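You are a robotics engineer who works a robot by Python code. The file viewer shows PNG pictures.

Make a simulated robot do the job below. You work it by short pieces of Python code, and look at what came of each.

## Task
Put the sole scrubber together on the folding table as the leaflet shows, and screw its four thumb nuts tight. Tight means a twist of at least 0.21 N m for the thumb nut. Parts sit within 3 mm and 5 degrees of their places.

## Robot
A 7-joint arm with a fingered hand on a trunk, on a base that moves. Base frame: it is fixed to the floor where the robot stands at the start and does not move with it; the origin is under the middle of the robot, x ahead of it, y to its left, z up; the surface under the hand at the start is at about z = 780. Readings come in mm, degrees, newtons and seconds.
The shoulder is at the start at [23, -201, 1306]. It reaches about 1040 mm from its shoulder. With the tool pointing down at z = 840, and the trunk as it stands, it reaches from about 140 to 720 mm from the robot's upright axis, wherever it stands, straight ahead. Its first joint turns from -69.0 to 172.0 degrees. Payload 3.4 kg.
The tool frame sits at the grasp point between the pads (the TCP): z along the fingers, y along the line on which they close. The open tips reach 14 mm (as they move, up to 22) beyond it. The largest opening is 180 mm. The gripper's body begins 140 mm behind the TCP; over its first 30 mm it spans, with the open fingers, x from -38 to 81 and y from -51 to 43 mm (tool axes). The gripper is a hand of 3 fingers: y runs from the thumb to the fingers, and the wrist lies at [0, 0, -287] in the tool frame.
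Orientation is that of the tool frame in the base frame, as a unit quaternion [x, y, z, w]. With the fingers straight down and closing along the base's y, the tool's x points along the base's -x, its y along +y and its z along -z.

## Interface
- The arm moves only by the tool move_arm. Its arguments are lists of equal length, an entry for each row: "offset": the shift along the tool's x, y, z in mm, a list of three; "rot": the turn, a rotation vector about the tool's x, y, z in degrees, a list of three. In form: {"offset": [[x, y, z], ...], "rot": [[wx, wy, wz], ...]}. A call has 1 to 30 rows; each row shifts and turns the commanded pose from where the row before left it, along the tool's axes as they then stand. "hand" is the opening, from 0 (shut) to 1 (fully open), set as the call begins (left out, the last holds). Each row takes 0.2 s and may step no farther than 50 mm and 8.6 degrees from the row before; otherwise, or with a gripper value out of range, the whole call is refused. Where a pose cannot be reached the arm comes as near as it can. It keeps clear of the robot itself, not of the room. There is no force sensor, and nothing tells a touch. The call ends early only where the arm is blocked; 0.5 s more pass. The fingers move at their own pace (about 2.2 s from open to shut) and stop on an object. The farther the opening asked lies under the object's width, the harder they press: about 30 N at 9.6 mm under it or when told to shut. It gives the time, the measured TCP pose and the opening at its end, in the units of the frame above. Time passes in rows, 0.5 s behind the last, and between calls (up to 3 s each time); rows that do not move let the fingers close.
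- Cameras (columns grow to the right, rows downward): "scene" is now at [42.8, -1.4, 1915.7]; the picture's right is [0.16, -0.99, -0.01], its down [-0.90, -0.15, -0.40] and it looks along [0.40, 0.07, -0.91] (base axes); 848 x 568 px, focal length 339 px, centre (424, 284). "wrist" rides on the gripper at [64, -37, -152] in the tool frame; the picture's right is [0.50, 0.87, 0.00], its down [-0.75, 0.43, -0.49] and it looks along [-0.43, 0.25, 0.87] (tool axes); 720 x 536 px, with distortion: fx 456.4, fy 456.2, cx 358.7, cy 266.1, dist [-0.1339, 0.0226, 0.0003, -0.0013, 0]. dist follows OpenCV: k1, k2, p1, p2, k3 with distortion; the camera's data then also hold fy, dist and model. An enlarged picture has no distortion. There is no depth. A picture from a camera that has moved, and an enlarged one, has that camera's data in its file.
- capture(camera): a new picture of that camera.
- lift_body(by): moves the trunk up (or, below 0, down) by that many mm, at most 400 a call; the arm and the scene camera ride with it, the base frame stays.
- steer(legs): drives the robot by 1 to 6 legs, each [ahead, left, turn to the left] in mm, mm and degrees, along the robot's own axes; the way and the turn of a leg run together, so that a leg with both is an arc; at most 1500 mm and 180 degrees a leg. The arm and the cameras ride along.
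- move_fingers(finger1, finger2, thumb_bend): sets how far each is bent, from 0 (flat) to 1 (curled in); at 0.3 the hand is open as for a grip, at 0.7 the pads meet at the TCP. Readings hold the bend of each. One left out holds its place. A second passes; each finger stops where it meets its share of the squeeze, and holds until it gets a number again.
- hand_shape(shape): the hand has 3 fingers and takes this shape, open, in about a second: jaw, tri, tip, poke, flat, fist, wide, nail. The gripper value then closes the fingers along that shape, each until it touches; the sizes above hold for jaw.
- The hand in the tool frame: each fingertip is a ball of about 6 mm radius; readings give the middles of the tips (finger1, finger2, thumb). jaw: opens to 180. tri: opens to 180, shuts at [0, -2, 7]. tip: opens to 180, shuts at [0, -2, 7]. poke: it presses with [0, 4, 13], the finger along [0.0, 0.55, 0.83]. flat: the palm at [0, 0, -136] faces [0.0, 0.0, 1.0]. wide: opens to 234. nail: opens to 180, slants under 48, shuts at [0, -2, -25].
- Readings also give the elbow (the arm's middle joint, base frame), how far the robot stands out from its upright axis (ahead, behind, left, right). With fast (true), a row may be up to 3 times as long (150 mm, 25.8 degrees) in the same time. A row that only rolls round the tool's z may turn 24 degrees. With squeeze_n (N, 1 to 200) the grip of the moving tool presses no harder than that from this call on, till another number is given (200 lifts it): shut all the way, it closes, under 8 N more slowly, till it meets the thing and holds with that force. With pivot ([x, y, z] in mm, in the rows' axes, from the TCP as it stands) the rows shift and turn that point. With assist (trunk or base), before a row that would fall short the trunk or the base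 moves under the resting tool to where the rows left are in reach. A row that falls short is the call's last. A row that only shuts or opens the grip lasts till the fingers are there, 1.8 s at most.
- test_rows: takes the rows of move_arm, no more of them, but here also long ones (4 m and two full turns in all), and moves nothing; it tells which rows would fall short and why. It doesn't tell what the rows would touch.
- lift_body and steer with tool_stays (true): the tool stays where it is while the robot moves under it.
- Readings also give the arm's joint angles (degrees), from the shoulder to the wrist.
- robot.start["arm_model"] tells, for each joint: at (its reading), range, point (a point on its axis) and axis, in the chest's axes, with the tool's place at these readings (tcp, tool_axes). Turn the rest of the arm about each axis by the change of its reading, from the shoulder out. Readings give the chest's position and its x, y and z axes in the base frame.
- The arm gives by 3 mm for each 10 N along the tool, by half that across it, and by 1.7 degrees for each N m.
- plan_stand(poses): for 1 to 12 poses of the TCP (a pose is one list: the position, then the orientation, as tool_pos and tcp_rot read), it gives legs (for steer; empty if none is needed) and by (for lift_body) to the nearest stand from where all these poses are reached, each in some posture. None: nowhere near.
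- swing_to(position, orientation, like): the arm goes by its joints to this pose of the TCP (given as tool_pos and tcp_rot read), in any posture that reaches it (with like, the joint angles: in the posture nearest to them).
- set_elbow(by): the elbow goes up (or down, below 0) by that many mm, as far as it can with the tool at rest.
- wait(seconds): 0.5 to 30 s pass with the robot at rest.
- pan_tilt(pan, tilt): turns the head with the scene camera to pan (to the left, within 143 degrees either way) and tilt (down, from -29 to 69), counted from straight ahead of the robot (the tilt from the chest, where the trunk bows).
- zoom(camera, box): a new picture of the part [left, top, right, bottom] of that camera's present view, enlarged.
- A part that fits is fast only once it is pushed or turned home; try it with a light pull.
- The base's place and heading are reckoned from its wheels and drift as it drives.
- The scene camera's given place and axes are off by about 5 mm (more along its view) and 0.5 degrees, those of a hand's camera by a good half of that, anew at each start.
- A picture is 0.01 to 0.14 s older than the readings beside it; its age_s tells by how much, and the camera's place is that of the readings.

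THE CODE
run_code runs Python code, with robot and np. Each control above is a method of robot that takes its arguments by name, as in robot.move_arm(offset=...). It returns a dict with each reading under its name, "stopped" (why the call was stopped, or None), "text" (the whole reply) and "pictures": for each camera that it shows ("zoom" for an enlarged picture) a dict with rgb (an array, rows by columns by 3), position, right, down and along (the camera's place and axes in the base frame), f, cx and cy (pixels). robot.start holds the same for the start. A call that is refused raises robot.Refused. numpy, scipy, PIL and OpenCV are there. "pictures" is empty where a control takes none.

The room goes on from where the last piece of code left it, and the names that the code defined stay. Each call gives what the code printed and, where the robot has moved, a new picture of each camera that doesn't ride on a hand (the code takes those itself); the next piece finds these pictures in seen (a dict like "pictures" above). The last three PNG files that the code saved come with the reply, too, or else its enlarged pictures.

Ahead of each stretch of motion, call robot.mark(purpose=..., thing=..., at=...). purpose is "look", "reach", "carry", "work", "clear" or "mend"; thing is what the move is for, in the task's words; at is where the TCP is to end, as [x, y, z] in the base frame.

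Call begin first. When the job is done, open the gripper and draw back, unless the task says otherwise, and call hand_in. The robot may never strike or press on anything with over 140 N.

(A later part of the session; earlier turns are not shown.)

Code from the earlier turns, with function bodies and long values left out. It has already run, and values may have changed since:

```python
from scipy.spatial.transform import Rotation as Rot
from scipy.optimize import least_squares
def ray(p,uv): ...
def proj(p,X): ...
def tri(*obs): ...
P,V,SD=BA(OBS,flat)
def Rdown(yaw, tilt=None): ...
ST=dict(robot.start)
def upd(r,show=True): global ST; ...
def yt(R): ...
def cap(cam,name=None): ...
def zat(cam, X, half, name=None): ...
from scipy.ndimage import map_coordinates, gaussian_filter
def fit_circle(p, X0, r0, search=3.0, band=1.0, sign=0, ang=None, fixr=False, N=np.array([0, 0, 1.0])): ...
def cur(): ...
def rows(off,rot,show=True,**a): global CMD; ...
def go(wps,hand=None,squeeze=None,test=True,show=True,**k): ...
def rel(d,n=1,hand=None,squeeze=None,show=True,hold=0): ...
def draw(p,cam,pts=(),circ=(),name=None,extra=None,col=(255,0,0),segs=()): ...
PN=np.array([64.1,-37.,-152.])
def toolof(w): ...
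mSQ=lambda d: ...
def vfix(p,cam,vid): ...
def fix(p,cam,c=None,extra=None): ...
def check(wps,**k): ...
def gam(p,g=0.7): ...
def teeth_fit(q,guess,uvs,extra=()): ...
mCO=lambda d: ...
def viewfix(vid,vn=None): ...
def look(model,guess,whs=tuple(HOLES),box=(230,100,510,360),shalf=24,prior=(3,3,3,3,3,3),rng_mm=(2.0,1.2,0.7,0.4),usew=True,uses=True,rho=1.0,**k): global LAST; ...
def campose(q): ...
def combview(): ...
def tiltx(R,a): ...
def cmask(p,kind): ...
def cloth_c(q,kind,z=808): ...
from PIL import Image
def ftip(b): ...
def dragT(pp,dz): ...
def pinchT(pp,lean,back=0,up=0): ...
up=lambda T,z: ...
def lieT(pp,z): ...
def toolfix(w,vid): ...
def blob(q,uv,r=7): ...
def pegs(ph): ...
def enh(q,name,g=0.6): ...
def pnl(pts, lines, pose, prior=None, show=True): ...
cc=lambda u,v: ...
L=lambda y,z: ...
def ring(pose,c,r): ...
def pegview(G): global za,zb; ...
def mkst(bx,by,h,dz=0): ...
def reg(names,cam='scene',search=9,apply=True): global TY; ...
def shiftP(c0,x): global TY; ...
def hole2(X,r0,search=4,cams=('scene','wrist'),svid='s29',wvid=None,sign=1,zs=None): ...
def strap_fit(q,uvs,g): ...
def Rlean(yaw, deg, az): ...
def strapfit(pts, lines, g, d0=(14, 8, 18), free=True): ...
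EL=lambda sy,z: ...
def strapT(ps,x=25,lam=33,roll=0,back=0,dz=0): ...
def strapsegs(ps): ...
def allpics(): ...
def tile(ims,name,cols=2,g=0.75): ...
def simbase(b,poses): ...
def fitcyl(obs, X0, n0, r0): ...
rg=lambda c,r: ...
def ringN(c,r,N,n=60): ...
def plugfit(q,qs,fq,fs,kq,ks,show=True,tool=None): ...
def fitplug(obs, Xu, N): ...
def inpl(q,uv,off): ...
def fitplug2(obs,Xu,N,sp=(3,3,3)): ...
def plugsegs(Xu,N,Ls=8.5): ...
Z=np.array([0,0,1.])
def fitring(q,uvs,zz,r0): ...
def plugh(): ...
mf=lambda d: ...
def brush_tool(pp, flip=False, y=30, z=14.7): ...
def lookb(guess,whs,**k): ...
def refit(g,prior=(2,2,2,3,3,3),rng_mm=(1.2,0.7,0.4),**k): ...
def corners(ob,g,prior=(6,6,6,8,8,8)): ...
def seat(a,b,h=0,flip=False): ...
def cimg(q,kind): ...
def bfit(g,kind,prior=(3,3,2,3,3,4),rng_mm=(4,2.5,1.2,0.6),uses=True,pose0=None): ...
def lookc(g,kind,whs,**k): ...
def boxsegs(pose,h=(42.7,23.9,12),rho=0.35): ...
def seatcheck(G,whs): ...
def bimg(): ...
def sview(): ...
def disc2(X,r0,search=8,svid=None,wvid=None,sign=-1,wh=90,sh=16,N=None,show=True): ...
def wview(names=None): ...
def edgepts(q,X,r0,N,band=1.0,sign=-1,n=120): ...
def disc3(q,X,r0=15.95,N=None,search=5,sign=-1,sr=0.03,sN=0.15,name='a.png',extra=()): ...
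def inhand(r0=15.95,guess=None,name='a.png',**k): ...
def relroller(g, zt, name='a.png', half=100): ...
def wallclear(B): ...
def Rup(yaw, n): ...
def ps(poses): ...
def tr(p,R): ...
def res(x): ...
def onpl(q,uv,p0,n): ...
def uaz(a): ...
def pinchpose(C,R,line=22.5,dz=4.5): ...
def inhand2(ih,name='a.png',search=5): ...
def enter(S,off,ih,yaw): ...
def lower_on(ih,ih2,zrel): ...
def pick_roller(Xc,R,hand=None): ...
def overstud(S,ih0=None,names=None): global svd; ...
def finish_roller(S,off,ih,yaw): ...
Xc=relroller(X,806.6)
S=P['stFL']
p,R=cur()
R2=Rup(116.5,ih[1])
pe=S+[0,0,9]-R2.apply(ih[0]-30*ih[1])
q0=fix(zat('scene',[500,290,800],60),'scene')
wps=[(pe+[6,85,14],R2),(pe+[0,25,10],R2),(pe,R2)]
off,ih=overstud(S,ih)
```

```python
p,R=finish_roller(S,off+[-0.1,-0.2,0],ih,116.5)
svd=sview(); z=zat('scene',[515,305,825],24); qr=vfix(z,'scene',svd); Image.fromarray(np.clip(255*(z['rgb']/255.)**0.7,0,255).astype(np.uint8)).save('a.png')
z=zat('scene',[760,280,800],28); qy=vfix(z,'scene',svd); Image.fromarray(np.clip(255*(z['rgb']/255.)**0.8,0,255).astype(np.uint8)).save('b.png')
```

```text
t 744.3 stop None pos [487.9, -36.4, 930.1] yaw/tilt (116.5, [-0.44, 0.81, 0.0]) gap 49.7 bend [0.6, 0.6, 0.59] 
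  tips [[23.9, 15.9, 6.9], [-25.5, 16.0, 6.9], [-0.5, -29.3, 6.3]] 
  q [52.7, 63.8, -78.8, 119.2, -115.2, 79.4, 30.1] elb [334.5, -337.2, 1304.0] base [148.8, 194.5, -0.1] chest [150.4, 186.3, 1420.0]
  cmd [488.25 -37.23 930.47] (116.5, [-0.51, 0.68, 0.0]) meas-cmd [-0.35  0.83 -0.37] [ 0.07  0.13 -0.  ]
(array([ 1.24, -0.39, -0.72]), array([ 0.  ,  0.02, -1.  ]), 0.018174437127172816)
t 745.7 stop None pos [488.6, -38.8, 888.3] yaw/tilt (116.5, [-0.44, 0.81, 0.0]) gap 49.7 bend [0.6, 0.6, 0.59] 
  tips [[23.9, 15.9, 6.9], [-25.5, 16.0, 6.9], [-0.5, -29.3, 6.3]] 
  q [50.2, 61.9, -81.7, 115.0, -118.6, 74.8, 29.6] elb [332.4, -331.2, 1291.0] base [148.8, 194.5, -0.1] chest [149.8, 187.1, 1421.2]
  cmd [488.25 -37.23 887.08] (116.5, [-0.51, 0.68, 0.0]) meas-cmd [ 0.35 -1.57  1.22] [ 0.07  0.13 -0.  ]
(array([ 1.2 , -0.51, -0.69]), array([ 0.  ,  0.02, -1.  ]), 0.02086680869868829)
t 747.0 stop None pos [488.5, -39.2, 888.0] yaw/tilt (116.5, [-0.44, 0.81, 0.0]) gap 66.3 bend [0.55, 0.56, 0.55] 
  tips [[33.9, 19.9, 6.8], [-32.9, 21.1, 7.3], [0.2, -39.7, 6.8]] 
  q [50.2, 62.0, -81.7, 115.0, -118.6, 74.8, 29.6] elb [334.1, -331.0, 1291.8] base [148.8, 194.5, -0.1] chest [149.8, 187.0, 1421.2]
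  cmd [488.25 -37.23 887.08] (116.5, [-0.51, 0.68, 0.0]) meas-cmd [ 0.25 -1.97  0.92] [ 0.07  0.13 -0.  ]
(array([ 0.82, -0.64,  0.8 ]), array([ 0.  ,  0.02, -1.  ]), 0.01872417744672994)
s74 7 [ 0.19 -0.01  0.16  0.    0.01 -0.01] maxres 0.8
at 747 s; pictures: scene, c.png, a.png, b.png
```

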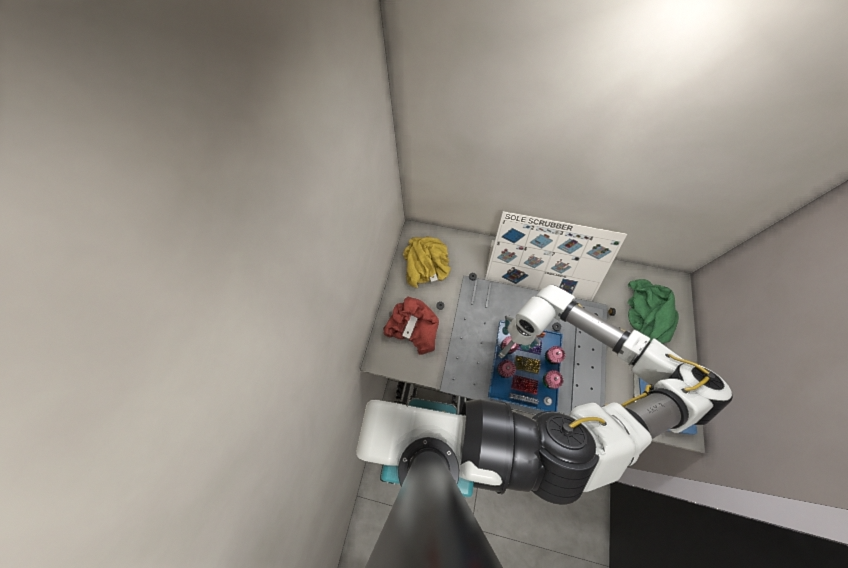

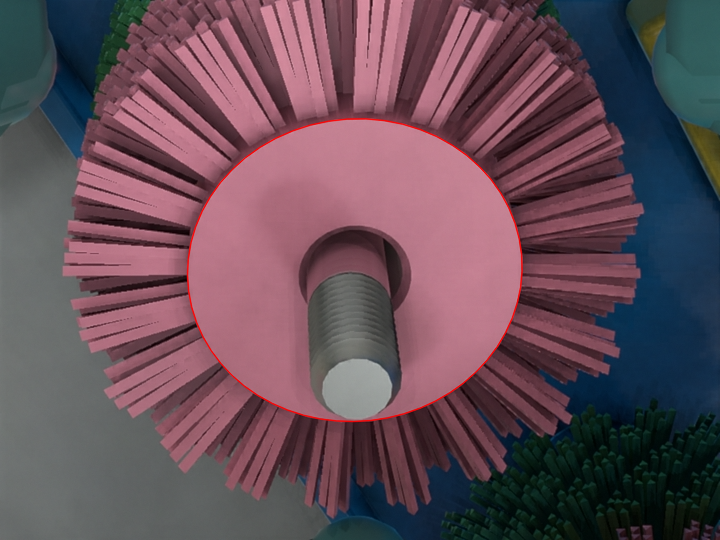

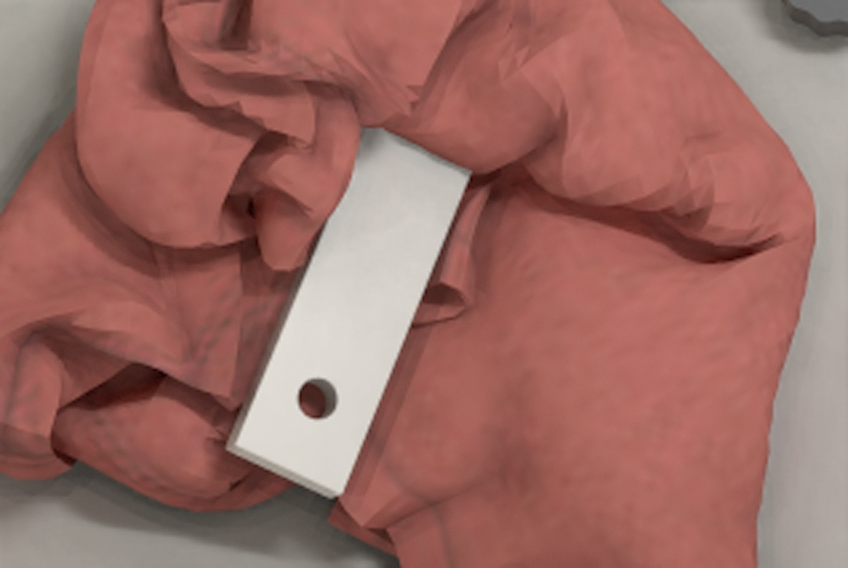

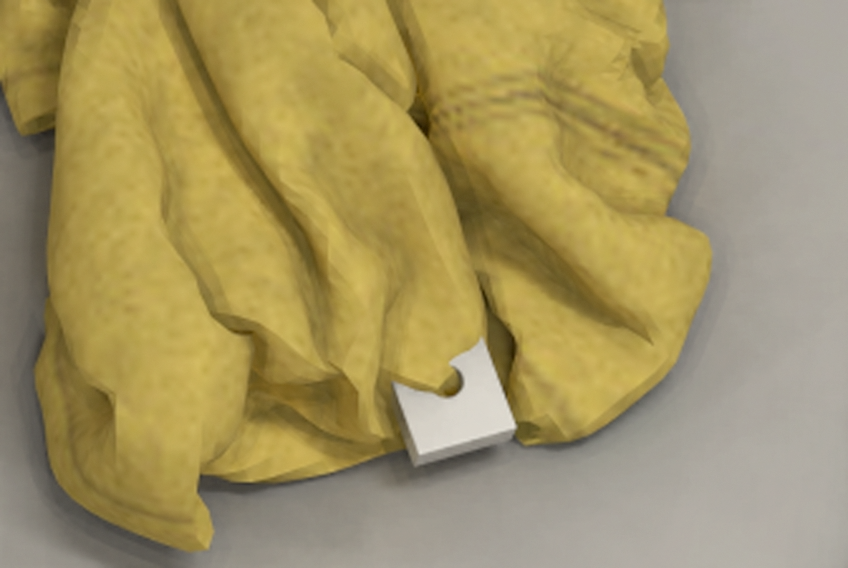

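```python
p,R=cur()
robot.mark(purpose='reach',thing='white strap',at=[490.0,305.0,830.0])
wps=[([p[0],p[1],940],R),([p[0],p[1]+60,945],Rdown(108)),([490,200,880],Rlean(66,18,95))]
check(wps,blend=20); go(wps,blend=20)
w=cap('wrist','c.png'); zw=zat('wrist',[515,305,820],110); Image.fromarray(np.clip(255*(zw['rgb']/255.)**0.7,0,255).astype(np.uint8)).save('a.png'); qw=fix(zw,'wrist')
zw2=zat('wrist',[750,280,800],110); Image.fromarray(np.clip(255*(zw2['rgb']/255.)**0.7,0,255).astype(np.uint8)).save('b.png'); qw2=fix(zw2,'wrist')
```

```text
rows 11 q end [  41.   39.  -73.  109. -120.   71.   88.] err 0.1 clear {'right': (307, 'elbow'), 'left': (266, 'hand'), 'far': (357, 'wrist'), 'table': (204, 'cam')} | every row is in reach
t 749.7 stop None pos [490.6, 200.0, 881.7] yaw/tilt (66.13, [17.89, 1.62, 0.0]) gap 66.0 bend [0.55, 0.55, 0.55] 
  tips [[33.9, 19.9, 6.8], [-33.7, 19.9, 7.4], [0.2, -39.7, 6.8]] 
  q [41.1, 38.8, -72.7, 108.9, -120.7, 71.7, 87.7] elb [386.6, -223.3, 1185.5] base [148.8, 194.5, -0.1] chest [151.1, 188.2, 1417.8]
  cmd [490. 200. 880.] (66.0, [17.93, 1.57, 0.0]) meas-cmd [0.6 0.  1.7] [-0.04  0.01  0.13]
at 750 s; pictures: scene, c.png, a.png, b.png
```

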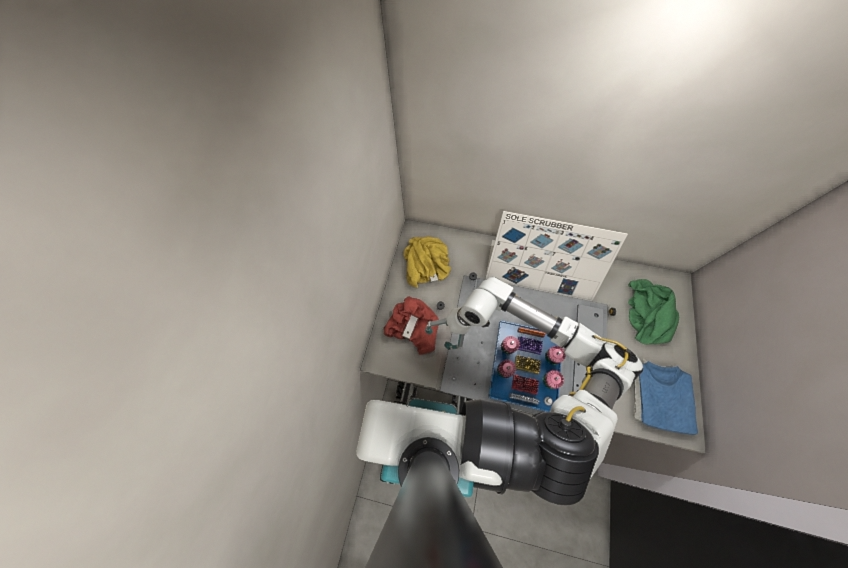

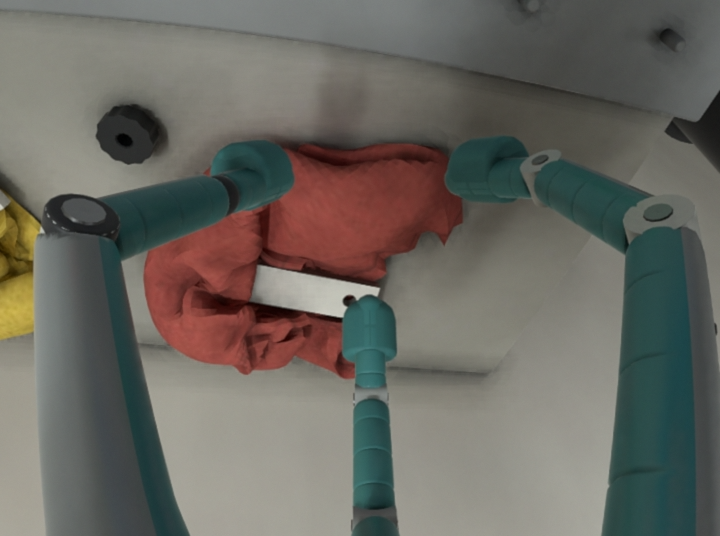

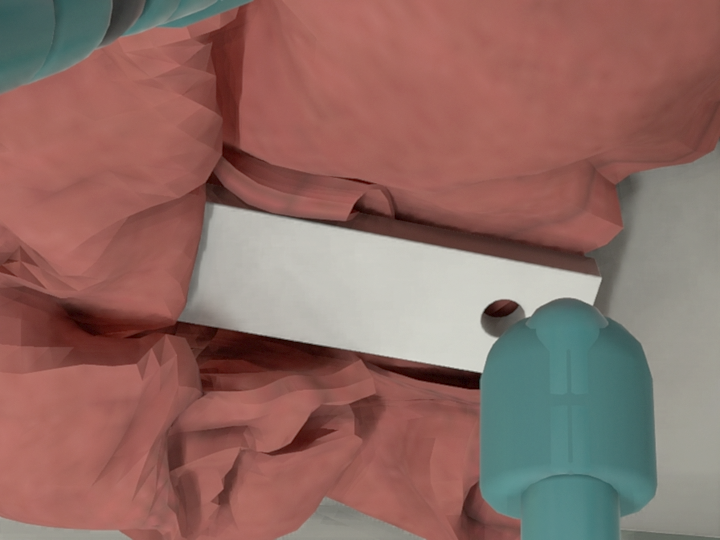

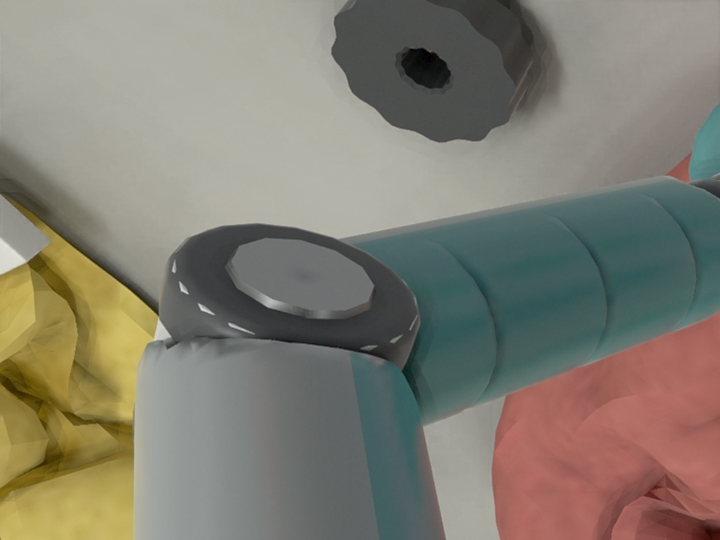

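```python
HL,HW,TH=59.35,14.05,8.1
def strap_curves(xr=(-HL,HL),holes=(-42,42),ends=(-1,1),rh=4.6):
    C=[]
    xs=np.arange(xr[0]+1.5,xr[1]-1.4,2.0)
    for s in (-1,1): C+=[([x,s*HW,0],[0,s,0]) for x in xs]
    for e in ends: C+=[([e*HL,y,0],[e,0,0]) for y in np.arange(-12,12.1,1.5)]
    for h in holes: C+=[([h+rh*np.cos(a),rh*np.sin(a),0],[-np.cos(a),-np.sin(a),0]) for a in np.linspace(0,6.283,24,endpoint=False)]
    return np.array([c[0] for c in C],float),np.array([c[1] for c in C],float)
def sfit(views,ps,bands=(2.5,1.2,0.6,0.4),prior=(10,10,10,.3,.3,.3),thr=8,**k):
    A,Nn=strap_curves(**k); ps0=ps
    ims=[gaussian_filter(q['rgb'].astype(np.float32)[...,2],0.8) for q,s in views]
    from scipy.ndimage import map_coordinates
    for band in bands:
        obs=[]
        for (q,sg),im in zip(views,ims):
            ts=np.arange(-band,band+1e-6,0.05); X=ps[0]+ps[1].apply((A[:,None]+Nn[:,None]*ts[None,:,None]).reshape(-1,3)); uv=proj(q,X)
            I=map_coordinates(im,[uv[:,1],uv[:,0]],order=1,cval=np.nan).reshape(len(A),-1); G=(I[:,:-6]-I[:,6:]); G=np.nan_to_num(G,nan=0); i=G.argmax(1); ok=(G.max(1)>thr)&(i>0)&(i<G.shape[1]-1)
            U=uv.reshape(len(A),-1,2)[np.arange(len(A)),i+3]; obs.append((q,sg,ok,np.array([ray(q,u)[1] for u in U[ok]])))
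        def res(x):
            p=ps[0]+x[:3]; R=Rot.from_rotvec(x[3:])*ps[1]; r=[]
            for q,sg,ok,D in obs:
                if not ok.any(): continue
                o=R.inv().apply(np.array(q['position'])-p); d=R.inv().apply(D); E=o+d*(-o[2]/d[:,2])[:,None]; r.append(((E-A[ok])*Nn[ok]).sum(1)/sg)
            return np.concatenate(r+[np.r_[p-ps0[0],(R*ps0[1].inv()).as_rotvec()]/prior])
        so=least_squares(res,np.zeros(6),loss='cauchy',x_scale=[1,1,1,.02,.02,.02]); ps=(ps[0]+so.x[:3],Rot.from_rotvec(so.x[3:])*ps[1])
    print('strap',ps[0],'yaw/pitch/roll',ps[1].as_euler('ZYX',degrees=True).round(1),'n',[int(o[2].sum()) for o in obs],'med',np.median(abs(so.fun[:-6])).round(2))
    return ps
def sdraw(q,ps,name,extra=()):
    q=dict(q); q['rgb']=np.clip(255*(q['rgb']/255.)**0.75,0,255).astype(np.uint8); c=lambda x,y,z:ps[0]+ps[1].apply([x,y,z])
    draw(q,None,segs=strapsegs(ps)+[np.array([c(-HL,HW,-TH),c(HL,HW,-TH),c(HL,-HW,-TH),c(-HL,-HW,-TH),c(-HL,HW,-TH)])]+list(extra),name=name,col=(0,255,255))
hc,_=tri((qr,(317,399)),(qw,(503,319))); c1,_=tri((qr,(341,494)),(qw,(602,277))); c2,_=tri((qr,(470,174)),(qw,(206,203))); print(hc,c1,c2)
ex=(c2-c1)/np.linalg.norm(c2-c1); ey=(hc-c1)-ex*((hc-c1)@ex); ey/=np.linalg.norm(ey); Rr=Rot.from_matrix(np.c_[ex,ey,np.cross(ex,ey)])
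psr=(hc+42*ex,Rr); psr=sfit([(qr,0.25),(qw,0.12)],psr,xr=(-HL,5),holes=(-42,),ends=(-1,))
sdraw(qw,psr,'a.png'); sdraw(qr,psr,'b.png'); print([psr[0]+psr[1].apply([x,0,0]) for x in (-HL,-42,0,24,HL)], psr[1].inv().apply(c2-psr[0]))
```

```text
[486.34 325.58 814.54] [466.46 316.42 809.02] [547.36 300.77 809.49]
strap [526.44 318.34 813.89] yaw/pitch/roll [-11.1  -0.5  21.4] n [31, 59] med 0.22
[array([468.21, 329.78, 813.35]), array([485.23, 326.44, 813.51]), array([526.44, 318.34, 813.89]), array([549.99, 313.71, 814.11]), array([584.68, 306.9 , 814.43])] [ 23.87 -13.99   0.5 ]
at 750 s; pictures: a.png, b.png
```

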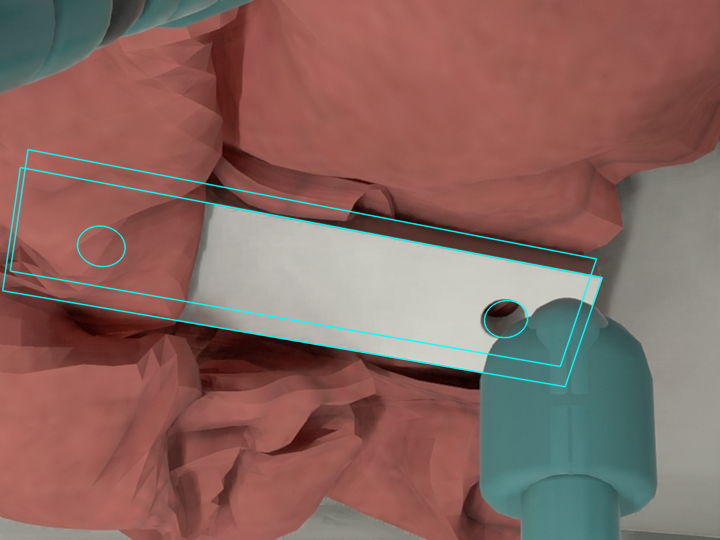

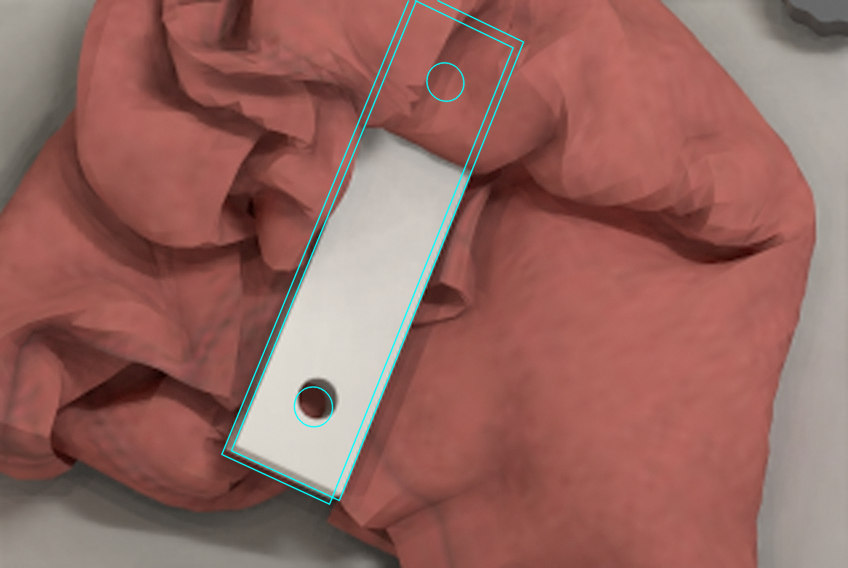

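```python
HL,HW,TH=60.,14.,8.
psr=sfit([(qw,0.12)],psr,xr=(-HL,15),holes=(-42,),ends=(-1,),prior=(3,3,3,.1,.1,.1))
RJ=Rdown(180)   # tool in the strap's frame: thumb on the strap's +y side
def jawT(ps,x0=-36,y=-20,z=0.5,Rj=RJ): return (ps[0]+ps[1].apply([x0,y,z]),ps[1]*Rj)
T=jawT(psr,z=38); print(T[0],yt(T[1]))
wps=[([488,255,885],Rlean(115,19,85)),T]
check(wps,w=8.4); check(wps+[jawT(psr)])
robot.mark(purpose='reach',thing='white strap',at=jawT(psr)[0].round(1).tolist())
go(wps,w=8.4,hand=0.15)
upd(robot.move_fingers(finger1=0.68,finger2=0.68,thumb_bend=0.525))
def wq(X,half):
    w_=cap('wrist'); pT,RT=toolof(w_); zw=zat('wrist',X,half); q_=fix(zw,'wrist'); return q_,np.array(zw['position'])-RT.apply(PN),RT
qw,pT,RT=wq(psr[0]+psr[1].apply([-20,0,0]),150); sdraw(qw,psr,'a.png'); w=cap('wrist','b.png'); print(pT,yt(RT))
```

```text
strap [527.34 316.96 814.86] yaw/pitch/roll [-10.9  -0.4  21.2] n [85] med 0.39
[485.68 292.05 842.85] (169.13, [20.71, -4.36, 0.0])
rows 15 q end [  55.   27.  -96.  104. -129.   57.    4.] err 0.1 clear {'right': (428, 'elbow'), 'left': (171, 'cam'), 'far': (363, 'wrist'), 'table': (171, 'hand')} | every row is in reach
rows 17 q end [  52.   24.  -97.   98. -130.   53.    3.] err 0.2 clear {'right': (428, 'elbow'), 'left': (157, 'cam'), 'far': (363, 'wrist'), 'table': (136, 'hand')} | every row is in reach
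t 753.2 stop None pos [483.6, 292.6, 843.8] yaw/tilt (168.91, [20.54, -4.19, 0.0]) gap 28.1 bend [0.64, 0.64, 0.64] 
  tips [[17.2, 9.3, 6.2], [-17.2, 9.2, 6.7], [0.1, -20.5, 7.0]] 
  q [55.1, 26.7, -96.4, 103.6, -128.6, 56.7, 5.1] elb [461.5, -150.8, 1209.2] base [148.8, 194.5, -0.1] chest [150.7, 189.4, 1419.2]
  cmd [485.68 292.05 842.85] (169.13, [20.71, -4.36, 0.0]) meas-cmd [-2.08  0.55  0.95] [-0.15  0.24 -0.18]
t 754.1 stop None pos [483.8, 292.6, 844.0] yaw/tilt (168.91, [20.54, -4.19, 0.0]) gap 37.9 bend [0.68, 0.68, 0.52] 
  tips [[8.9, 6.1, 6.8], [-9.5, 6.6, 6.7], [-0.5, -45.9, 6.7]] 
  q [55.1, 26.7, -96.4, 103.6, -128.6, 56.7, 5.1] elb [461.5, -150.8, 1209.2] base [148.8, 194.5, -0.1] chest [150.6, 189.3, 1419.2]
[483.56 292.27 843.45] (168.93, [20.52, -4.26, 0.0])
at 754 s; pictures: scene, a.png, b.png
```

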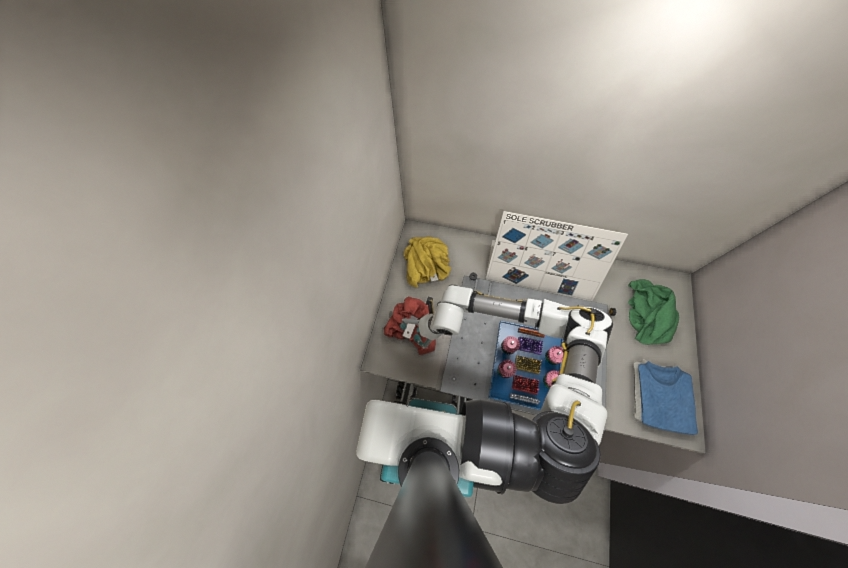

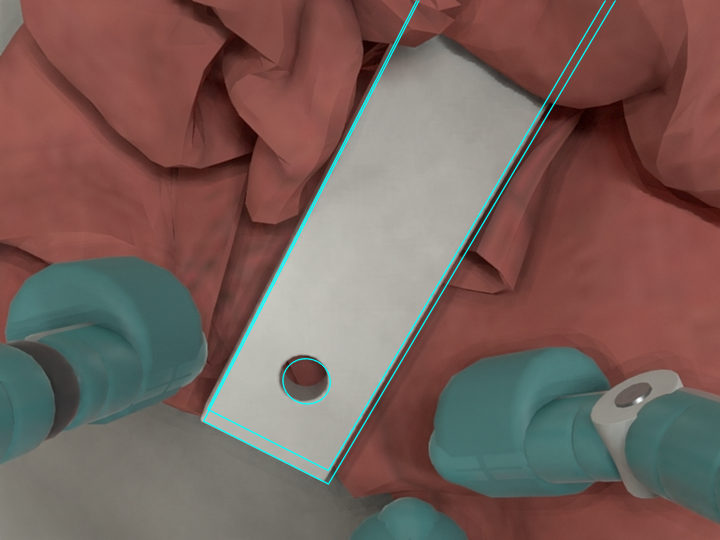

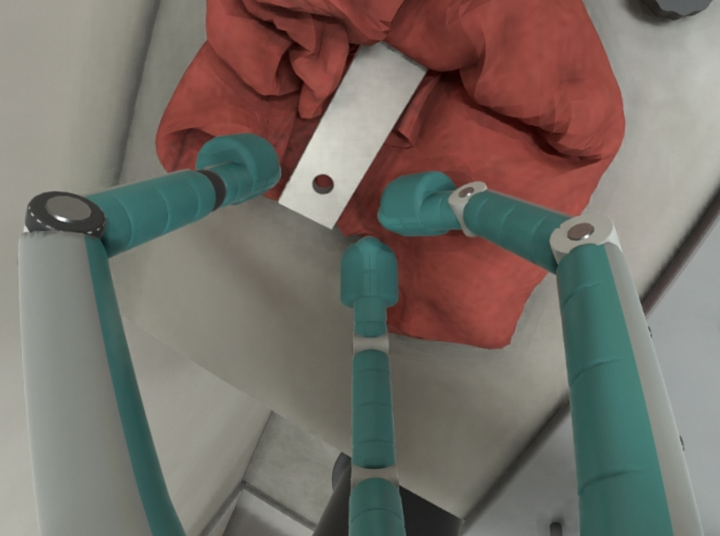

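```python
for hx,rh,HL in ((-42,4.6,60),(-42,4.75,60.5),(-42,4.75,61),(-42,4.5,60.5)):
    ps2=sfit([(qw,0.12)],psr,xr=(-HL,15),holes=(hx,),ends=(-1,),prior=(2,2,2,.03,.03,.03),rh=rh)
HL=60.; ps2=sfit([(qw,0.12)],psr,xr=(-HL,15),holes=(),ends=(-1,),prior=(2,2,2,.02,.02,.02))
c=fit_circle(qw,ps2[0]+ps2[1].apply([-42,0,0]),4.6,2,sign=1,N=ps2[1].apply(Z)); print(ps2[1].inv().apply(c[0]-ps2[0]),c[1:])
sdraw(qw,ps2,'a.png')
```

```text
strap [527.24 318.43 811.95] yaw/pitch/roll [-10.9   0.7  22.2] n [102] med 0.28
strap [526.66 318.46 812.47] yaw/pitch/roll [-11.5  -2.   21.1] n [108] med 0.51
strap [526.46 318.22 814.2 ] yaw/pitch/roll [-11.9  -4.7  20.3] n [94] med 0.29
strap [527.18 318.42 812.14] yaw/pitch/roll [-11.2  -0.7  21.6] n [101] med 0.4
strap [527.27 318.41 812.01] yaw/pitch/roll [-10.9   0.7  22.4] n [89] med 0.08
[-42.22   0.02  -0.  ] (np.float64(4.766348730530559), 0.02646593919425127, 1.0)
at 754 s; pictures: a.png
```

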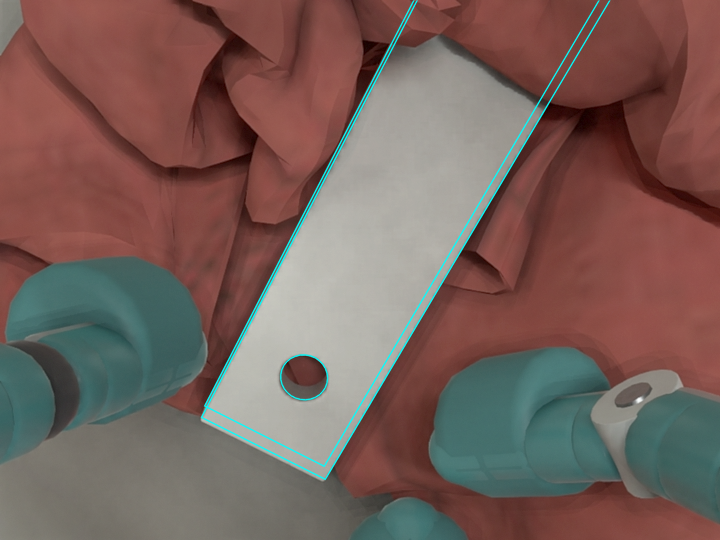

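```python
import functools
_sc=strap_curves
def strap_curves(xr=(-60,60),holes=(-42,42),ends=(-1,1),rh=4.75): return _sc(xr,holes,ends,rh)
def tocmd(T,pT,RT):
    # a tool pose in the wrist picture's frame -> commanded frame
    return (T[0]-pT+CMD[0], T[1]*RT.inv()*CMD[1])
T=tocmd(jawT(ps2,x0=-35),pT,RT); print(T[0],yt(T[1]))
go([T],v=14)
qw,pT,RT=wq(ps2[0]+ps2[1].apply([-20,0,0]),170); sdraw(qw,ps2,'a.png'); w=cap('wrist','b.png')
ps3=sfit([(qw,0.12)],ps2,xr=(-HL,15),holes=(),ends=(-1,),prior=(4,4,4,.1,.1,.1),bands=(4,2.5,1.2,0.6,0.4)); sdraw(qw,ps3,'c.png')
def bulbs(ps,pT,RT):
    for n,t in zip(('f1','f2','th'),ST['fingertips']):
        t=np.array(t,float); d=np.r_[t[:2]/np.linalg.norm(t[:2]),0]; d={'f1':np.array([.866,.5,0]),'f2':np.array([-.866,.5,0]),'th':np.array([0,-1.,0])}[n]
        print(n,ps[1].inv().apply(pT+RT.apply(t+7.5*d+[0,0,-2.5])-ps[0]).round(1))
bulbs(ps3,pT,RT)
```

```text
[491.41 306.45 804.67] (169.18, [22.26, -3.68, 0.0])
t 755.7 stop None pos [491.1, 306.6, 805.3] yaw/tilt (169.24, [22.0, -3.69, 0.0]) gap 37.9 bend [0.68, 0.68, 0.52] 
  tips [[8.9, 6.1, 6.8], [-9.5, 6.6, 6.7], [0.2, -46.7, 6.6]] 
  q [52.1, 24.4, -96.9, 96.1, -128.2, 51.2, 0.8] elb [453.6, -133.5, 1193.2] base [148.8, 194.5, -0.1] chest [150.5, 189.4, 1419.3]
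  cmd [491.41 306.45 804.67] (169.18, [22.26, -3.68, 0.0]) meas-cmd [-0.31  0.15  0.63] [-0.26 -0.03  0.05]
strap [527.16 319.73 811.08] yaw/pitch/roll [-11.7  -3.   26.3] n [91] med 0.04
f1 [-18.5 -29.9   1.3]
f2 [-49.9 -30.    3.5]
th [-33.2  34.2  -1.9]
at 757 s; pictures: scene, a.png, b.png, c.png
```

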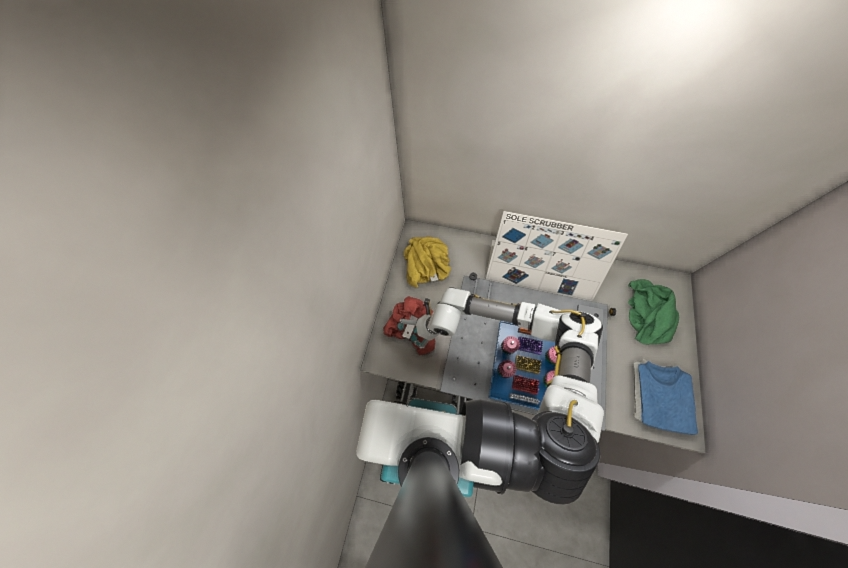

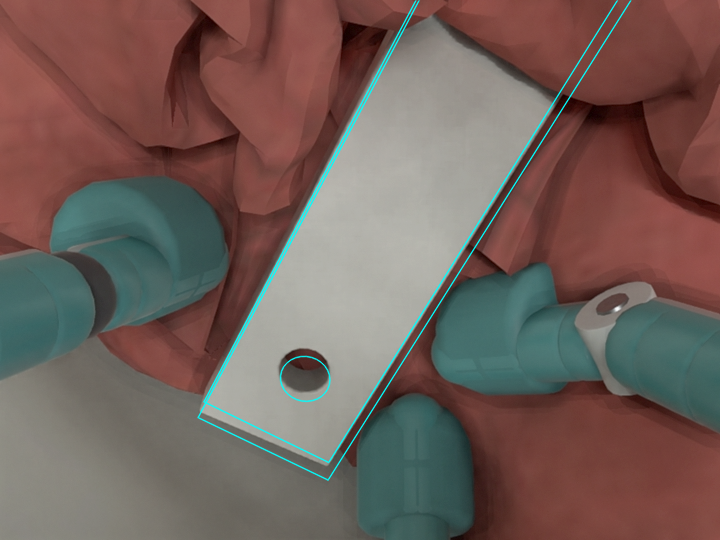

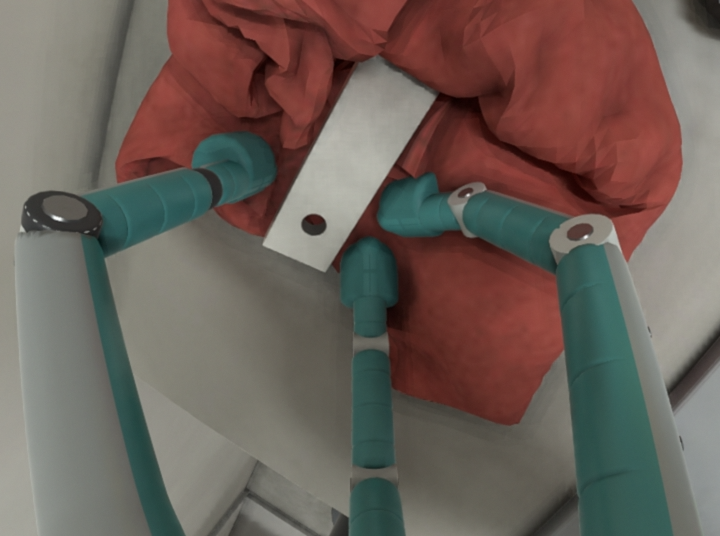

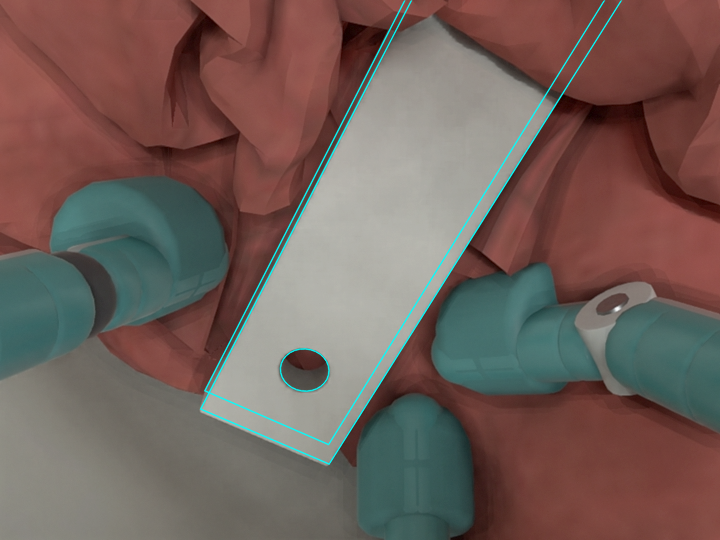

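```python
T=tocmd(jawT(ps3,x0=-35,y=-19.5,z=0.0),pT,RT); print(T[0],yt(T[1]), 'pair bottom',(T[0]+T[1].apply([0,9,4.5]))[2]-12.5)
go([T],v=10)
qw,pT,RT=wq(ps3[0]+ps3[1].apply([-20,0,0]),170); w=cap('wrist','b.png')
ps4=sfit([(qw,0.12)],ps3,xr=(-HL,15),holes=(),ends=(-1,),prior=(4,4,4,.1,.1,.1),bands=(4,2.5,1.2,0.6,0.4)); sdraw(qw,ps4,'a.png'); bulbs(ps4,pT,RT)
```

```text
[490.8  309.34 799.32] (169.01, [25.36, -8.19, 0.0]) pair bottom 778.7865685913335
t 757.8 stop None pos [490.6, 308.8, 802.2] yaw/tilt (168.79, [25.47, -8.08, 0.0]) gap 36.6 bend [0.69, 0.68, 0.52] 
  tips [[7.5, 4.4, 6.1], [-8.4, 5.0, 7.2], [0.2, -46.7, 6.6]] 
  q [49.4, 26.3, -96.2, 99.1, -136.7, 48.2, 4.9] elb [438.9, -146.7, 1182.9] base [148.8, 194.5, -0.1] chest [149.3, 189.6, 1418.0]
  cmd [490.8  309.34 799.32] (169.01, [25.36, -8.19, 0.0]) meas-cmd [-0.2  -0.54  2.88] [ 0.14  0.2  -0.16]
strap [527.04 322.44 810.62] yaw/pitch/roll [-12.3  -3.2  26.9] n [89] med 0.05
f1 [-20.8 -29.7  -0.2]
f2 [-49.7 -30.4  -1. ]
th [-34.9  32.6  -1. ]
at 758 s; pictures: scene, b.png, a.png
```

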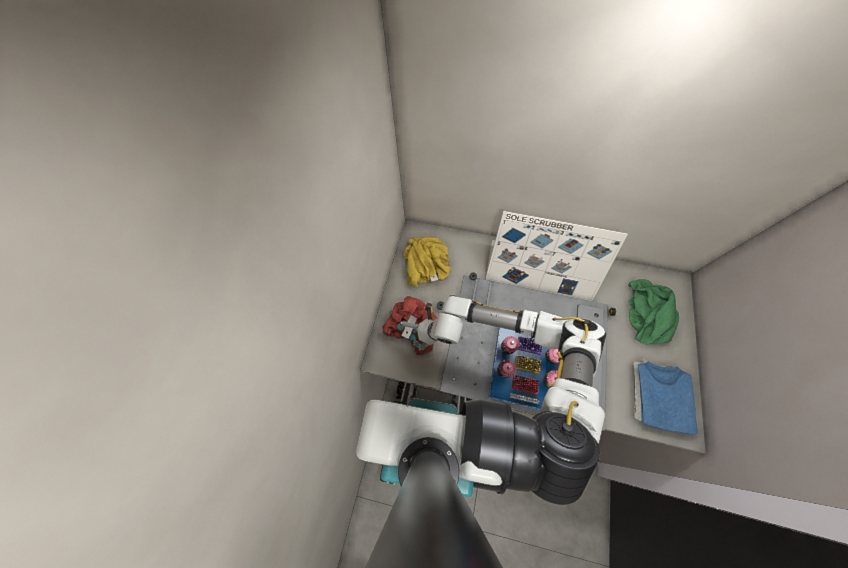

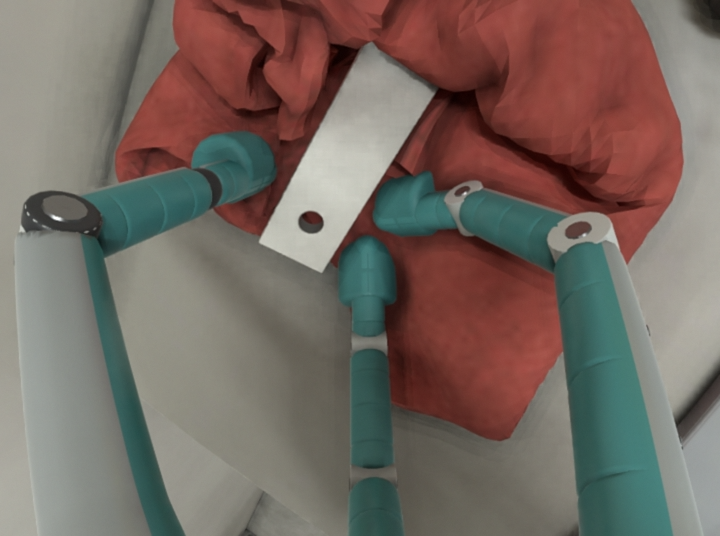

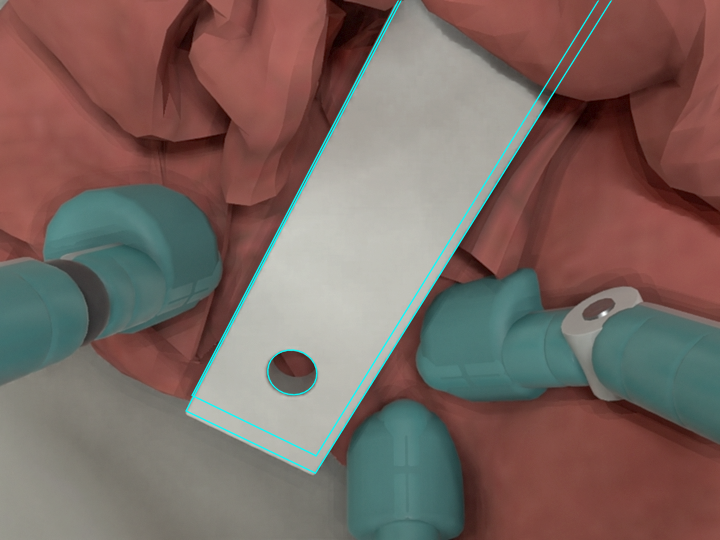

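```python
p,R=cur(); piv=p+R.apply([0,9,4.5]); dR=Rot.from_rotvec(np.radians(-3)*ps4[1].apply([1,0,0])); R2=dR*R
go([(piv-R2.apply([0,9,4.5])+[0,0,1.5],R2)],squeeze=25)
upd(robot.move_fingers(thumb_bend=0.66))
qw,pT,RT=wq(ps4[0]+ps4[1].apply([-20,0,0]),170); w=cap('wrist','b.png')
g=(ps4[0]+ps4[1].apply([0,-4,0]),ps4[1])
ps5=sfit([(qw,0.12)],g,xr=(-HL,15),holes=(),ends=(-1,),prior=(4,4,4,.1,.1,.1),bands=(5,2.5,1.2,0.6,0.4)); sdraw(qw,ps5,'a.png'); bulbs(ps5,pT,RT)
```

```text
t 758.8 stop None pos [490.2, 310.2, 801.6] yaw/tilt (168.98, [22.68, -7.64, 0.0]) gap 36.7 bend [0.69, 0.68, 0.52] 
  tips [[8.5, 3.2, 6.8], [-8.4, 5.0, 7.2], [0.2, -46.7, 6.6]] 
  q [50.2, 24.4, -96.2, 98.6, -136.0, 52.0, 5.6] elb [448.2, -136.2, 1183.3] base [148.7, 194.5, -0.1] chest [149.5, 189.9, 1418.0]
  cmd [490.91 309.74 800.49] (168.91, [22.42, -7.61, 0.0]) meas-cmd [-0.71  0.46  1.11] [ 0.26 -0.06  0.07]
t 760.1 stop None pos [490.4, 311.1, 804.3] yaw/tilt (168.98, [22.68, -7.64, 0.0]) gap 22.1 bend [0.68, 0.67, 0.62] 
  tips [[8.7, 7.2, 8.7], [-9.7, 6.4, 8.1], [-0.4, -28.8, 9.6]] 
  q [50.3, 24.5, -96.2, 98.8, -136.0, 52.1, 5.7] elb [448.2, -136.2, 1183.3] base [148.8, 194.5, -0.1] chest [149.6, 188.9, 1418.7]
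strap [525.86 317.31 808.15] yaw/pitch/roll [-10.2  -6.1  23.5] n [77] med 0.03
f1 [-21.1 -23.8  -1.4]
f2 [-52.4 -21.6   0.5]
th [-34.6  24.1  -1.7]
at 761 s; pictures: scene, b.png, a.png
```

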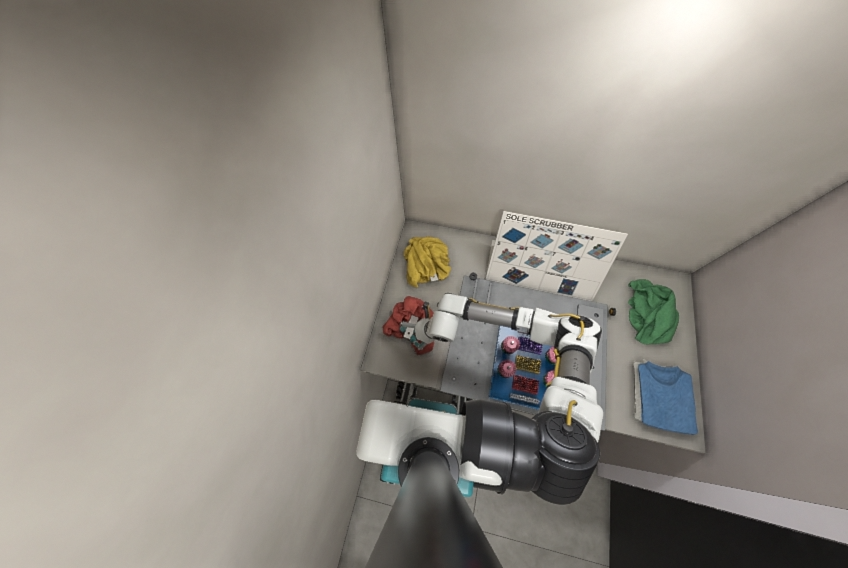

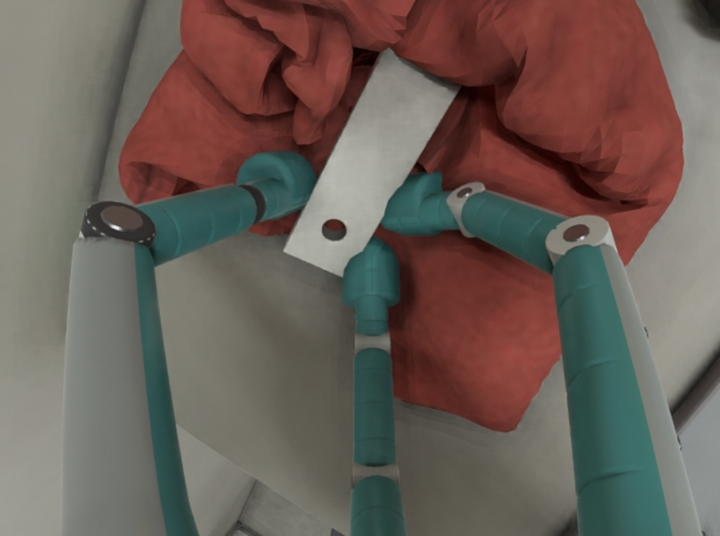

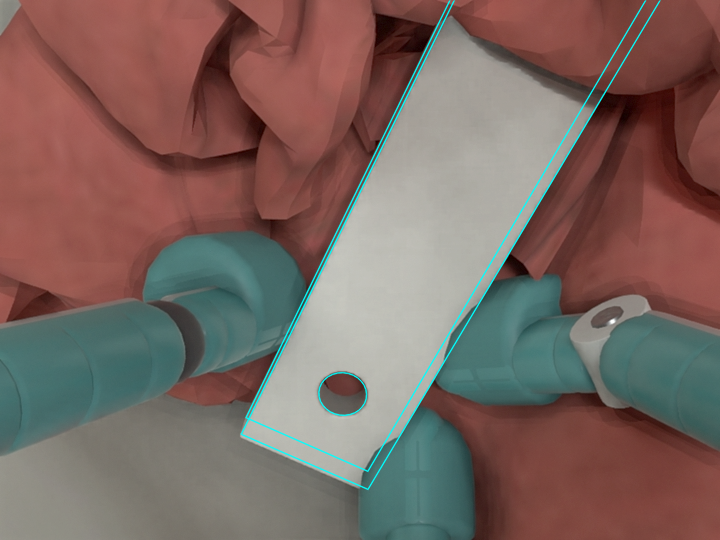

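```python
def rel_to_tool(ps,pT,RT): return (RT.inv().apply(ps[0]-pT),RT.inv()*ps[1])
def from_tool(hs,pT,RT): return (pT+RT.apply(hs[0]),RT*hs[1])
hs=rel_to_tool(ps5,pT,RT); print(hs[0],(hs[1]*RJ).as_rotvec(degrees=True) if 0 else (RJ*hs[1]).as_rotvec(degrees=True))
def strapin(hs,name='a.png',xr=(-60,15),half=170,bands=(3,1.5,0.6,0.4),**k):
    w_=cap('wrist'); pT,RT=toolof(w_); g=from_tool(hs,pT,RT); q_,pT,RT=wq(g[0]+g[1].apply([np.mean(xr),0,0]),half); g=from_tool(hs,pT,RT)
    k.setdefault('holes',()); k.setdefault('ends',(-1,))
    ps=sfit([(q_,0.12)],g,xr=xr,prior=(4,4,4,.1,.1,.1),bands=bands,**k); sdraw(q_,ps,name); bulbs(ps,pT,RT); return rel_to_tool(ps,pT,RT),ps
p,R=cur(); ax=ps5[1].apply([1,0,0])
robot.mark(purpose='work',thing='white strap',at=(p+[-35,5,70]).round(1).tolist())
Rl=Rot.from_rotvec(np.radians(12)*uaz(79))*Rot.from_rotvec(np.radians(-12)*ax)*R
go([(p+[-3,0,20],R),(p+[-35,5,70],Rl)],v=16,blend=10)
hs2,ps6=strapin(hs); w=cap('wrist','b.png'); z=zat('scene',[500,310,840],45,'c.png')
```

```text
[ 35.13 -13.83   3.94] [-0.09 -2.4   2.62]
t 763.8 stop None pos [455.3, 315.5, 871.0] yaw/tilt (166.81, [12.83, 5.92, 0.0]) gap 22.6 bend [0.67, 0.67, 0.62] 
  tips [[10.0, 5.7, 9.9], [-10.4, 6.3, 7.9], [0.3, -30.2, 10.0]] 
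  q [57.3, 18.5, -94.1, 98.2, -115.5, 69.2, 4.9] elb [483.4, -95.3, 1215.6] base [148.8, 194.5, -0.1] chest [150.4, 190.2, 1418.3]
  cmd [455.91 314.74 870.49] (166.82, [12.85, 5.84, 0.0]) meas-cmd [-0.61  0.76  0.51] [-0.02  0.08 -0.  ]
strap [488.62 321.07 860.54] yaw/pitch/roll [-9.8  9.  11.2] n [75] med 0.11
f1 [-18.8 -21.5   0.5]
f2 [-52.2 -20.8   2.1]
th [-33.   26.3   0.4]
at 764 s; pictures: scene, a.png, b.png, c.png
```

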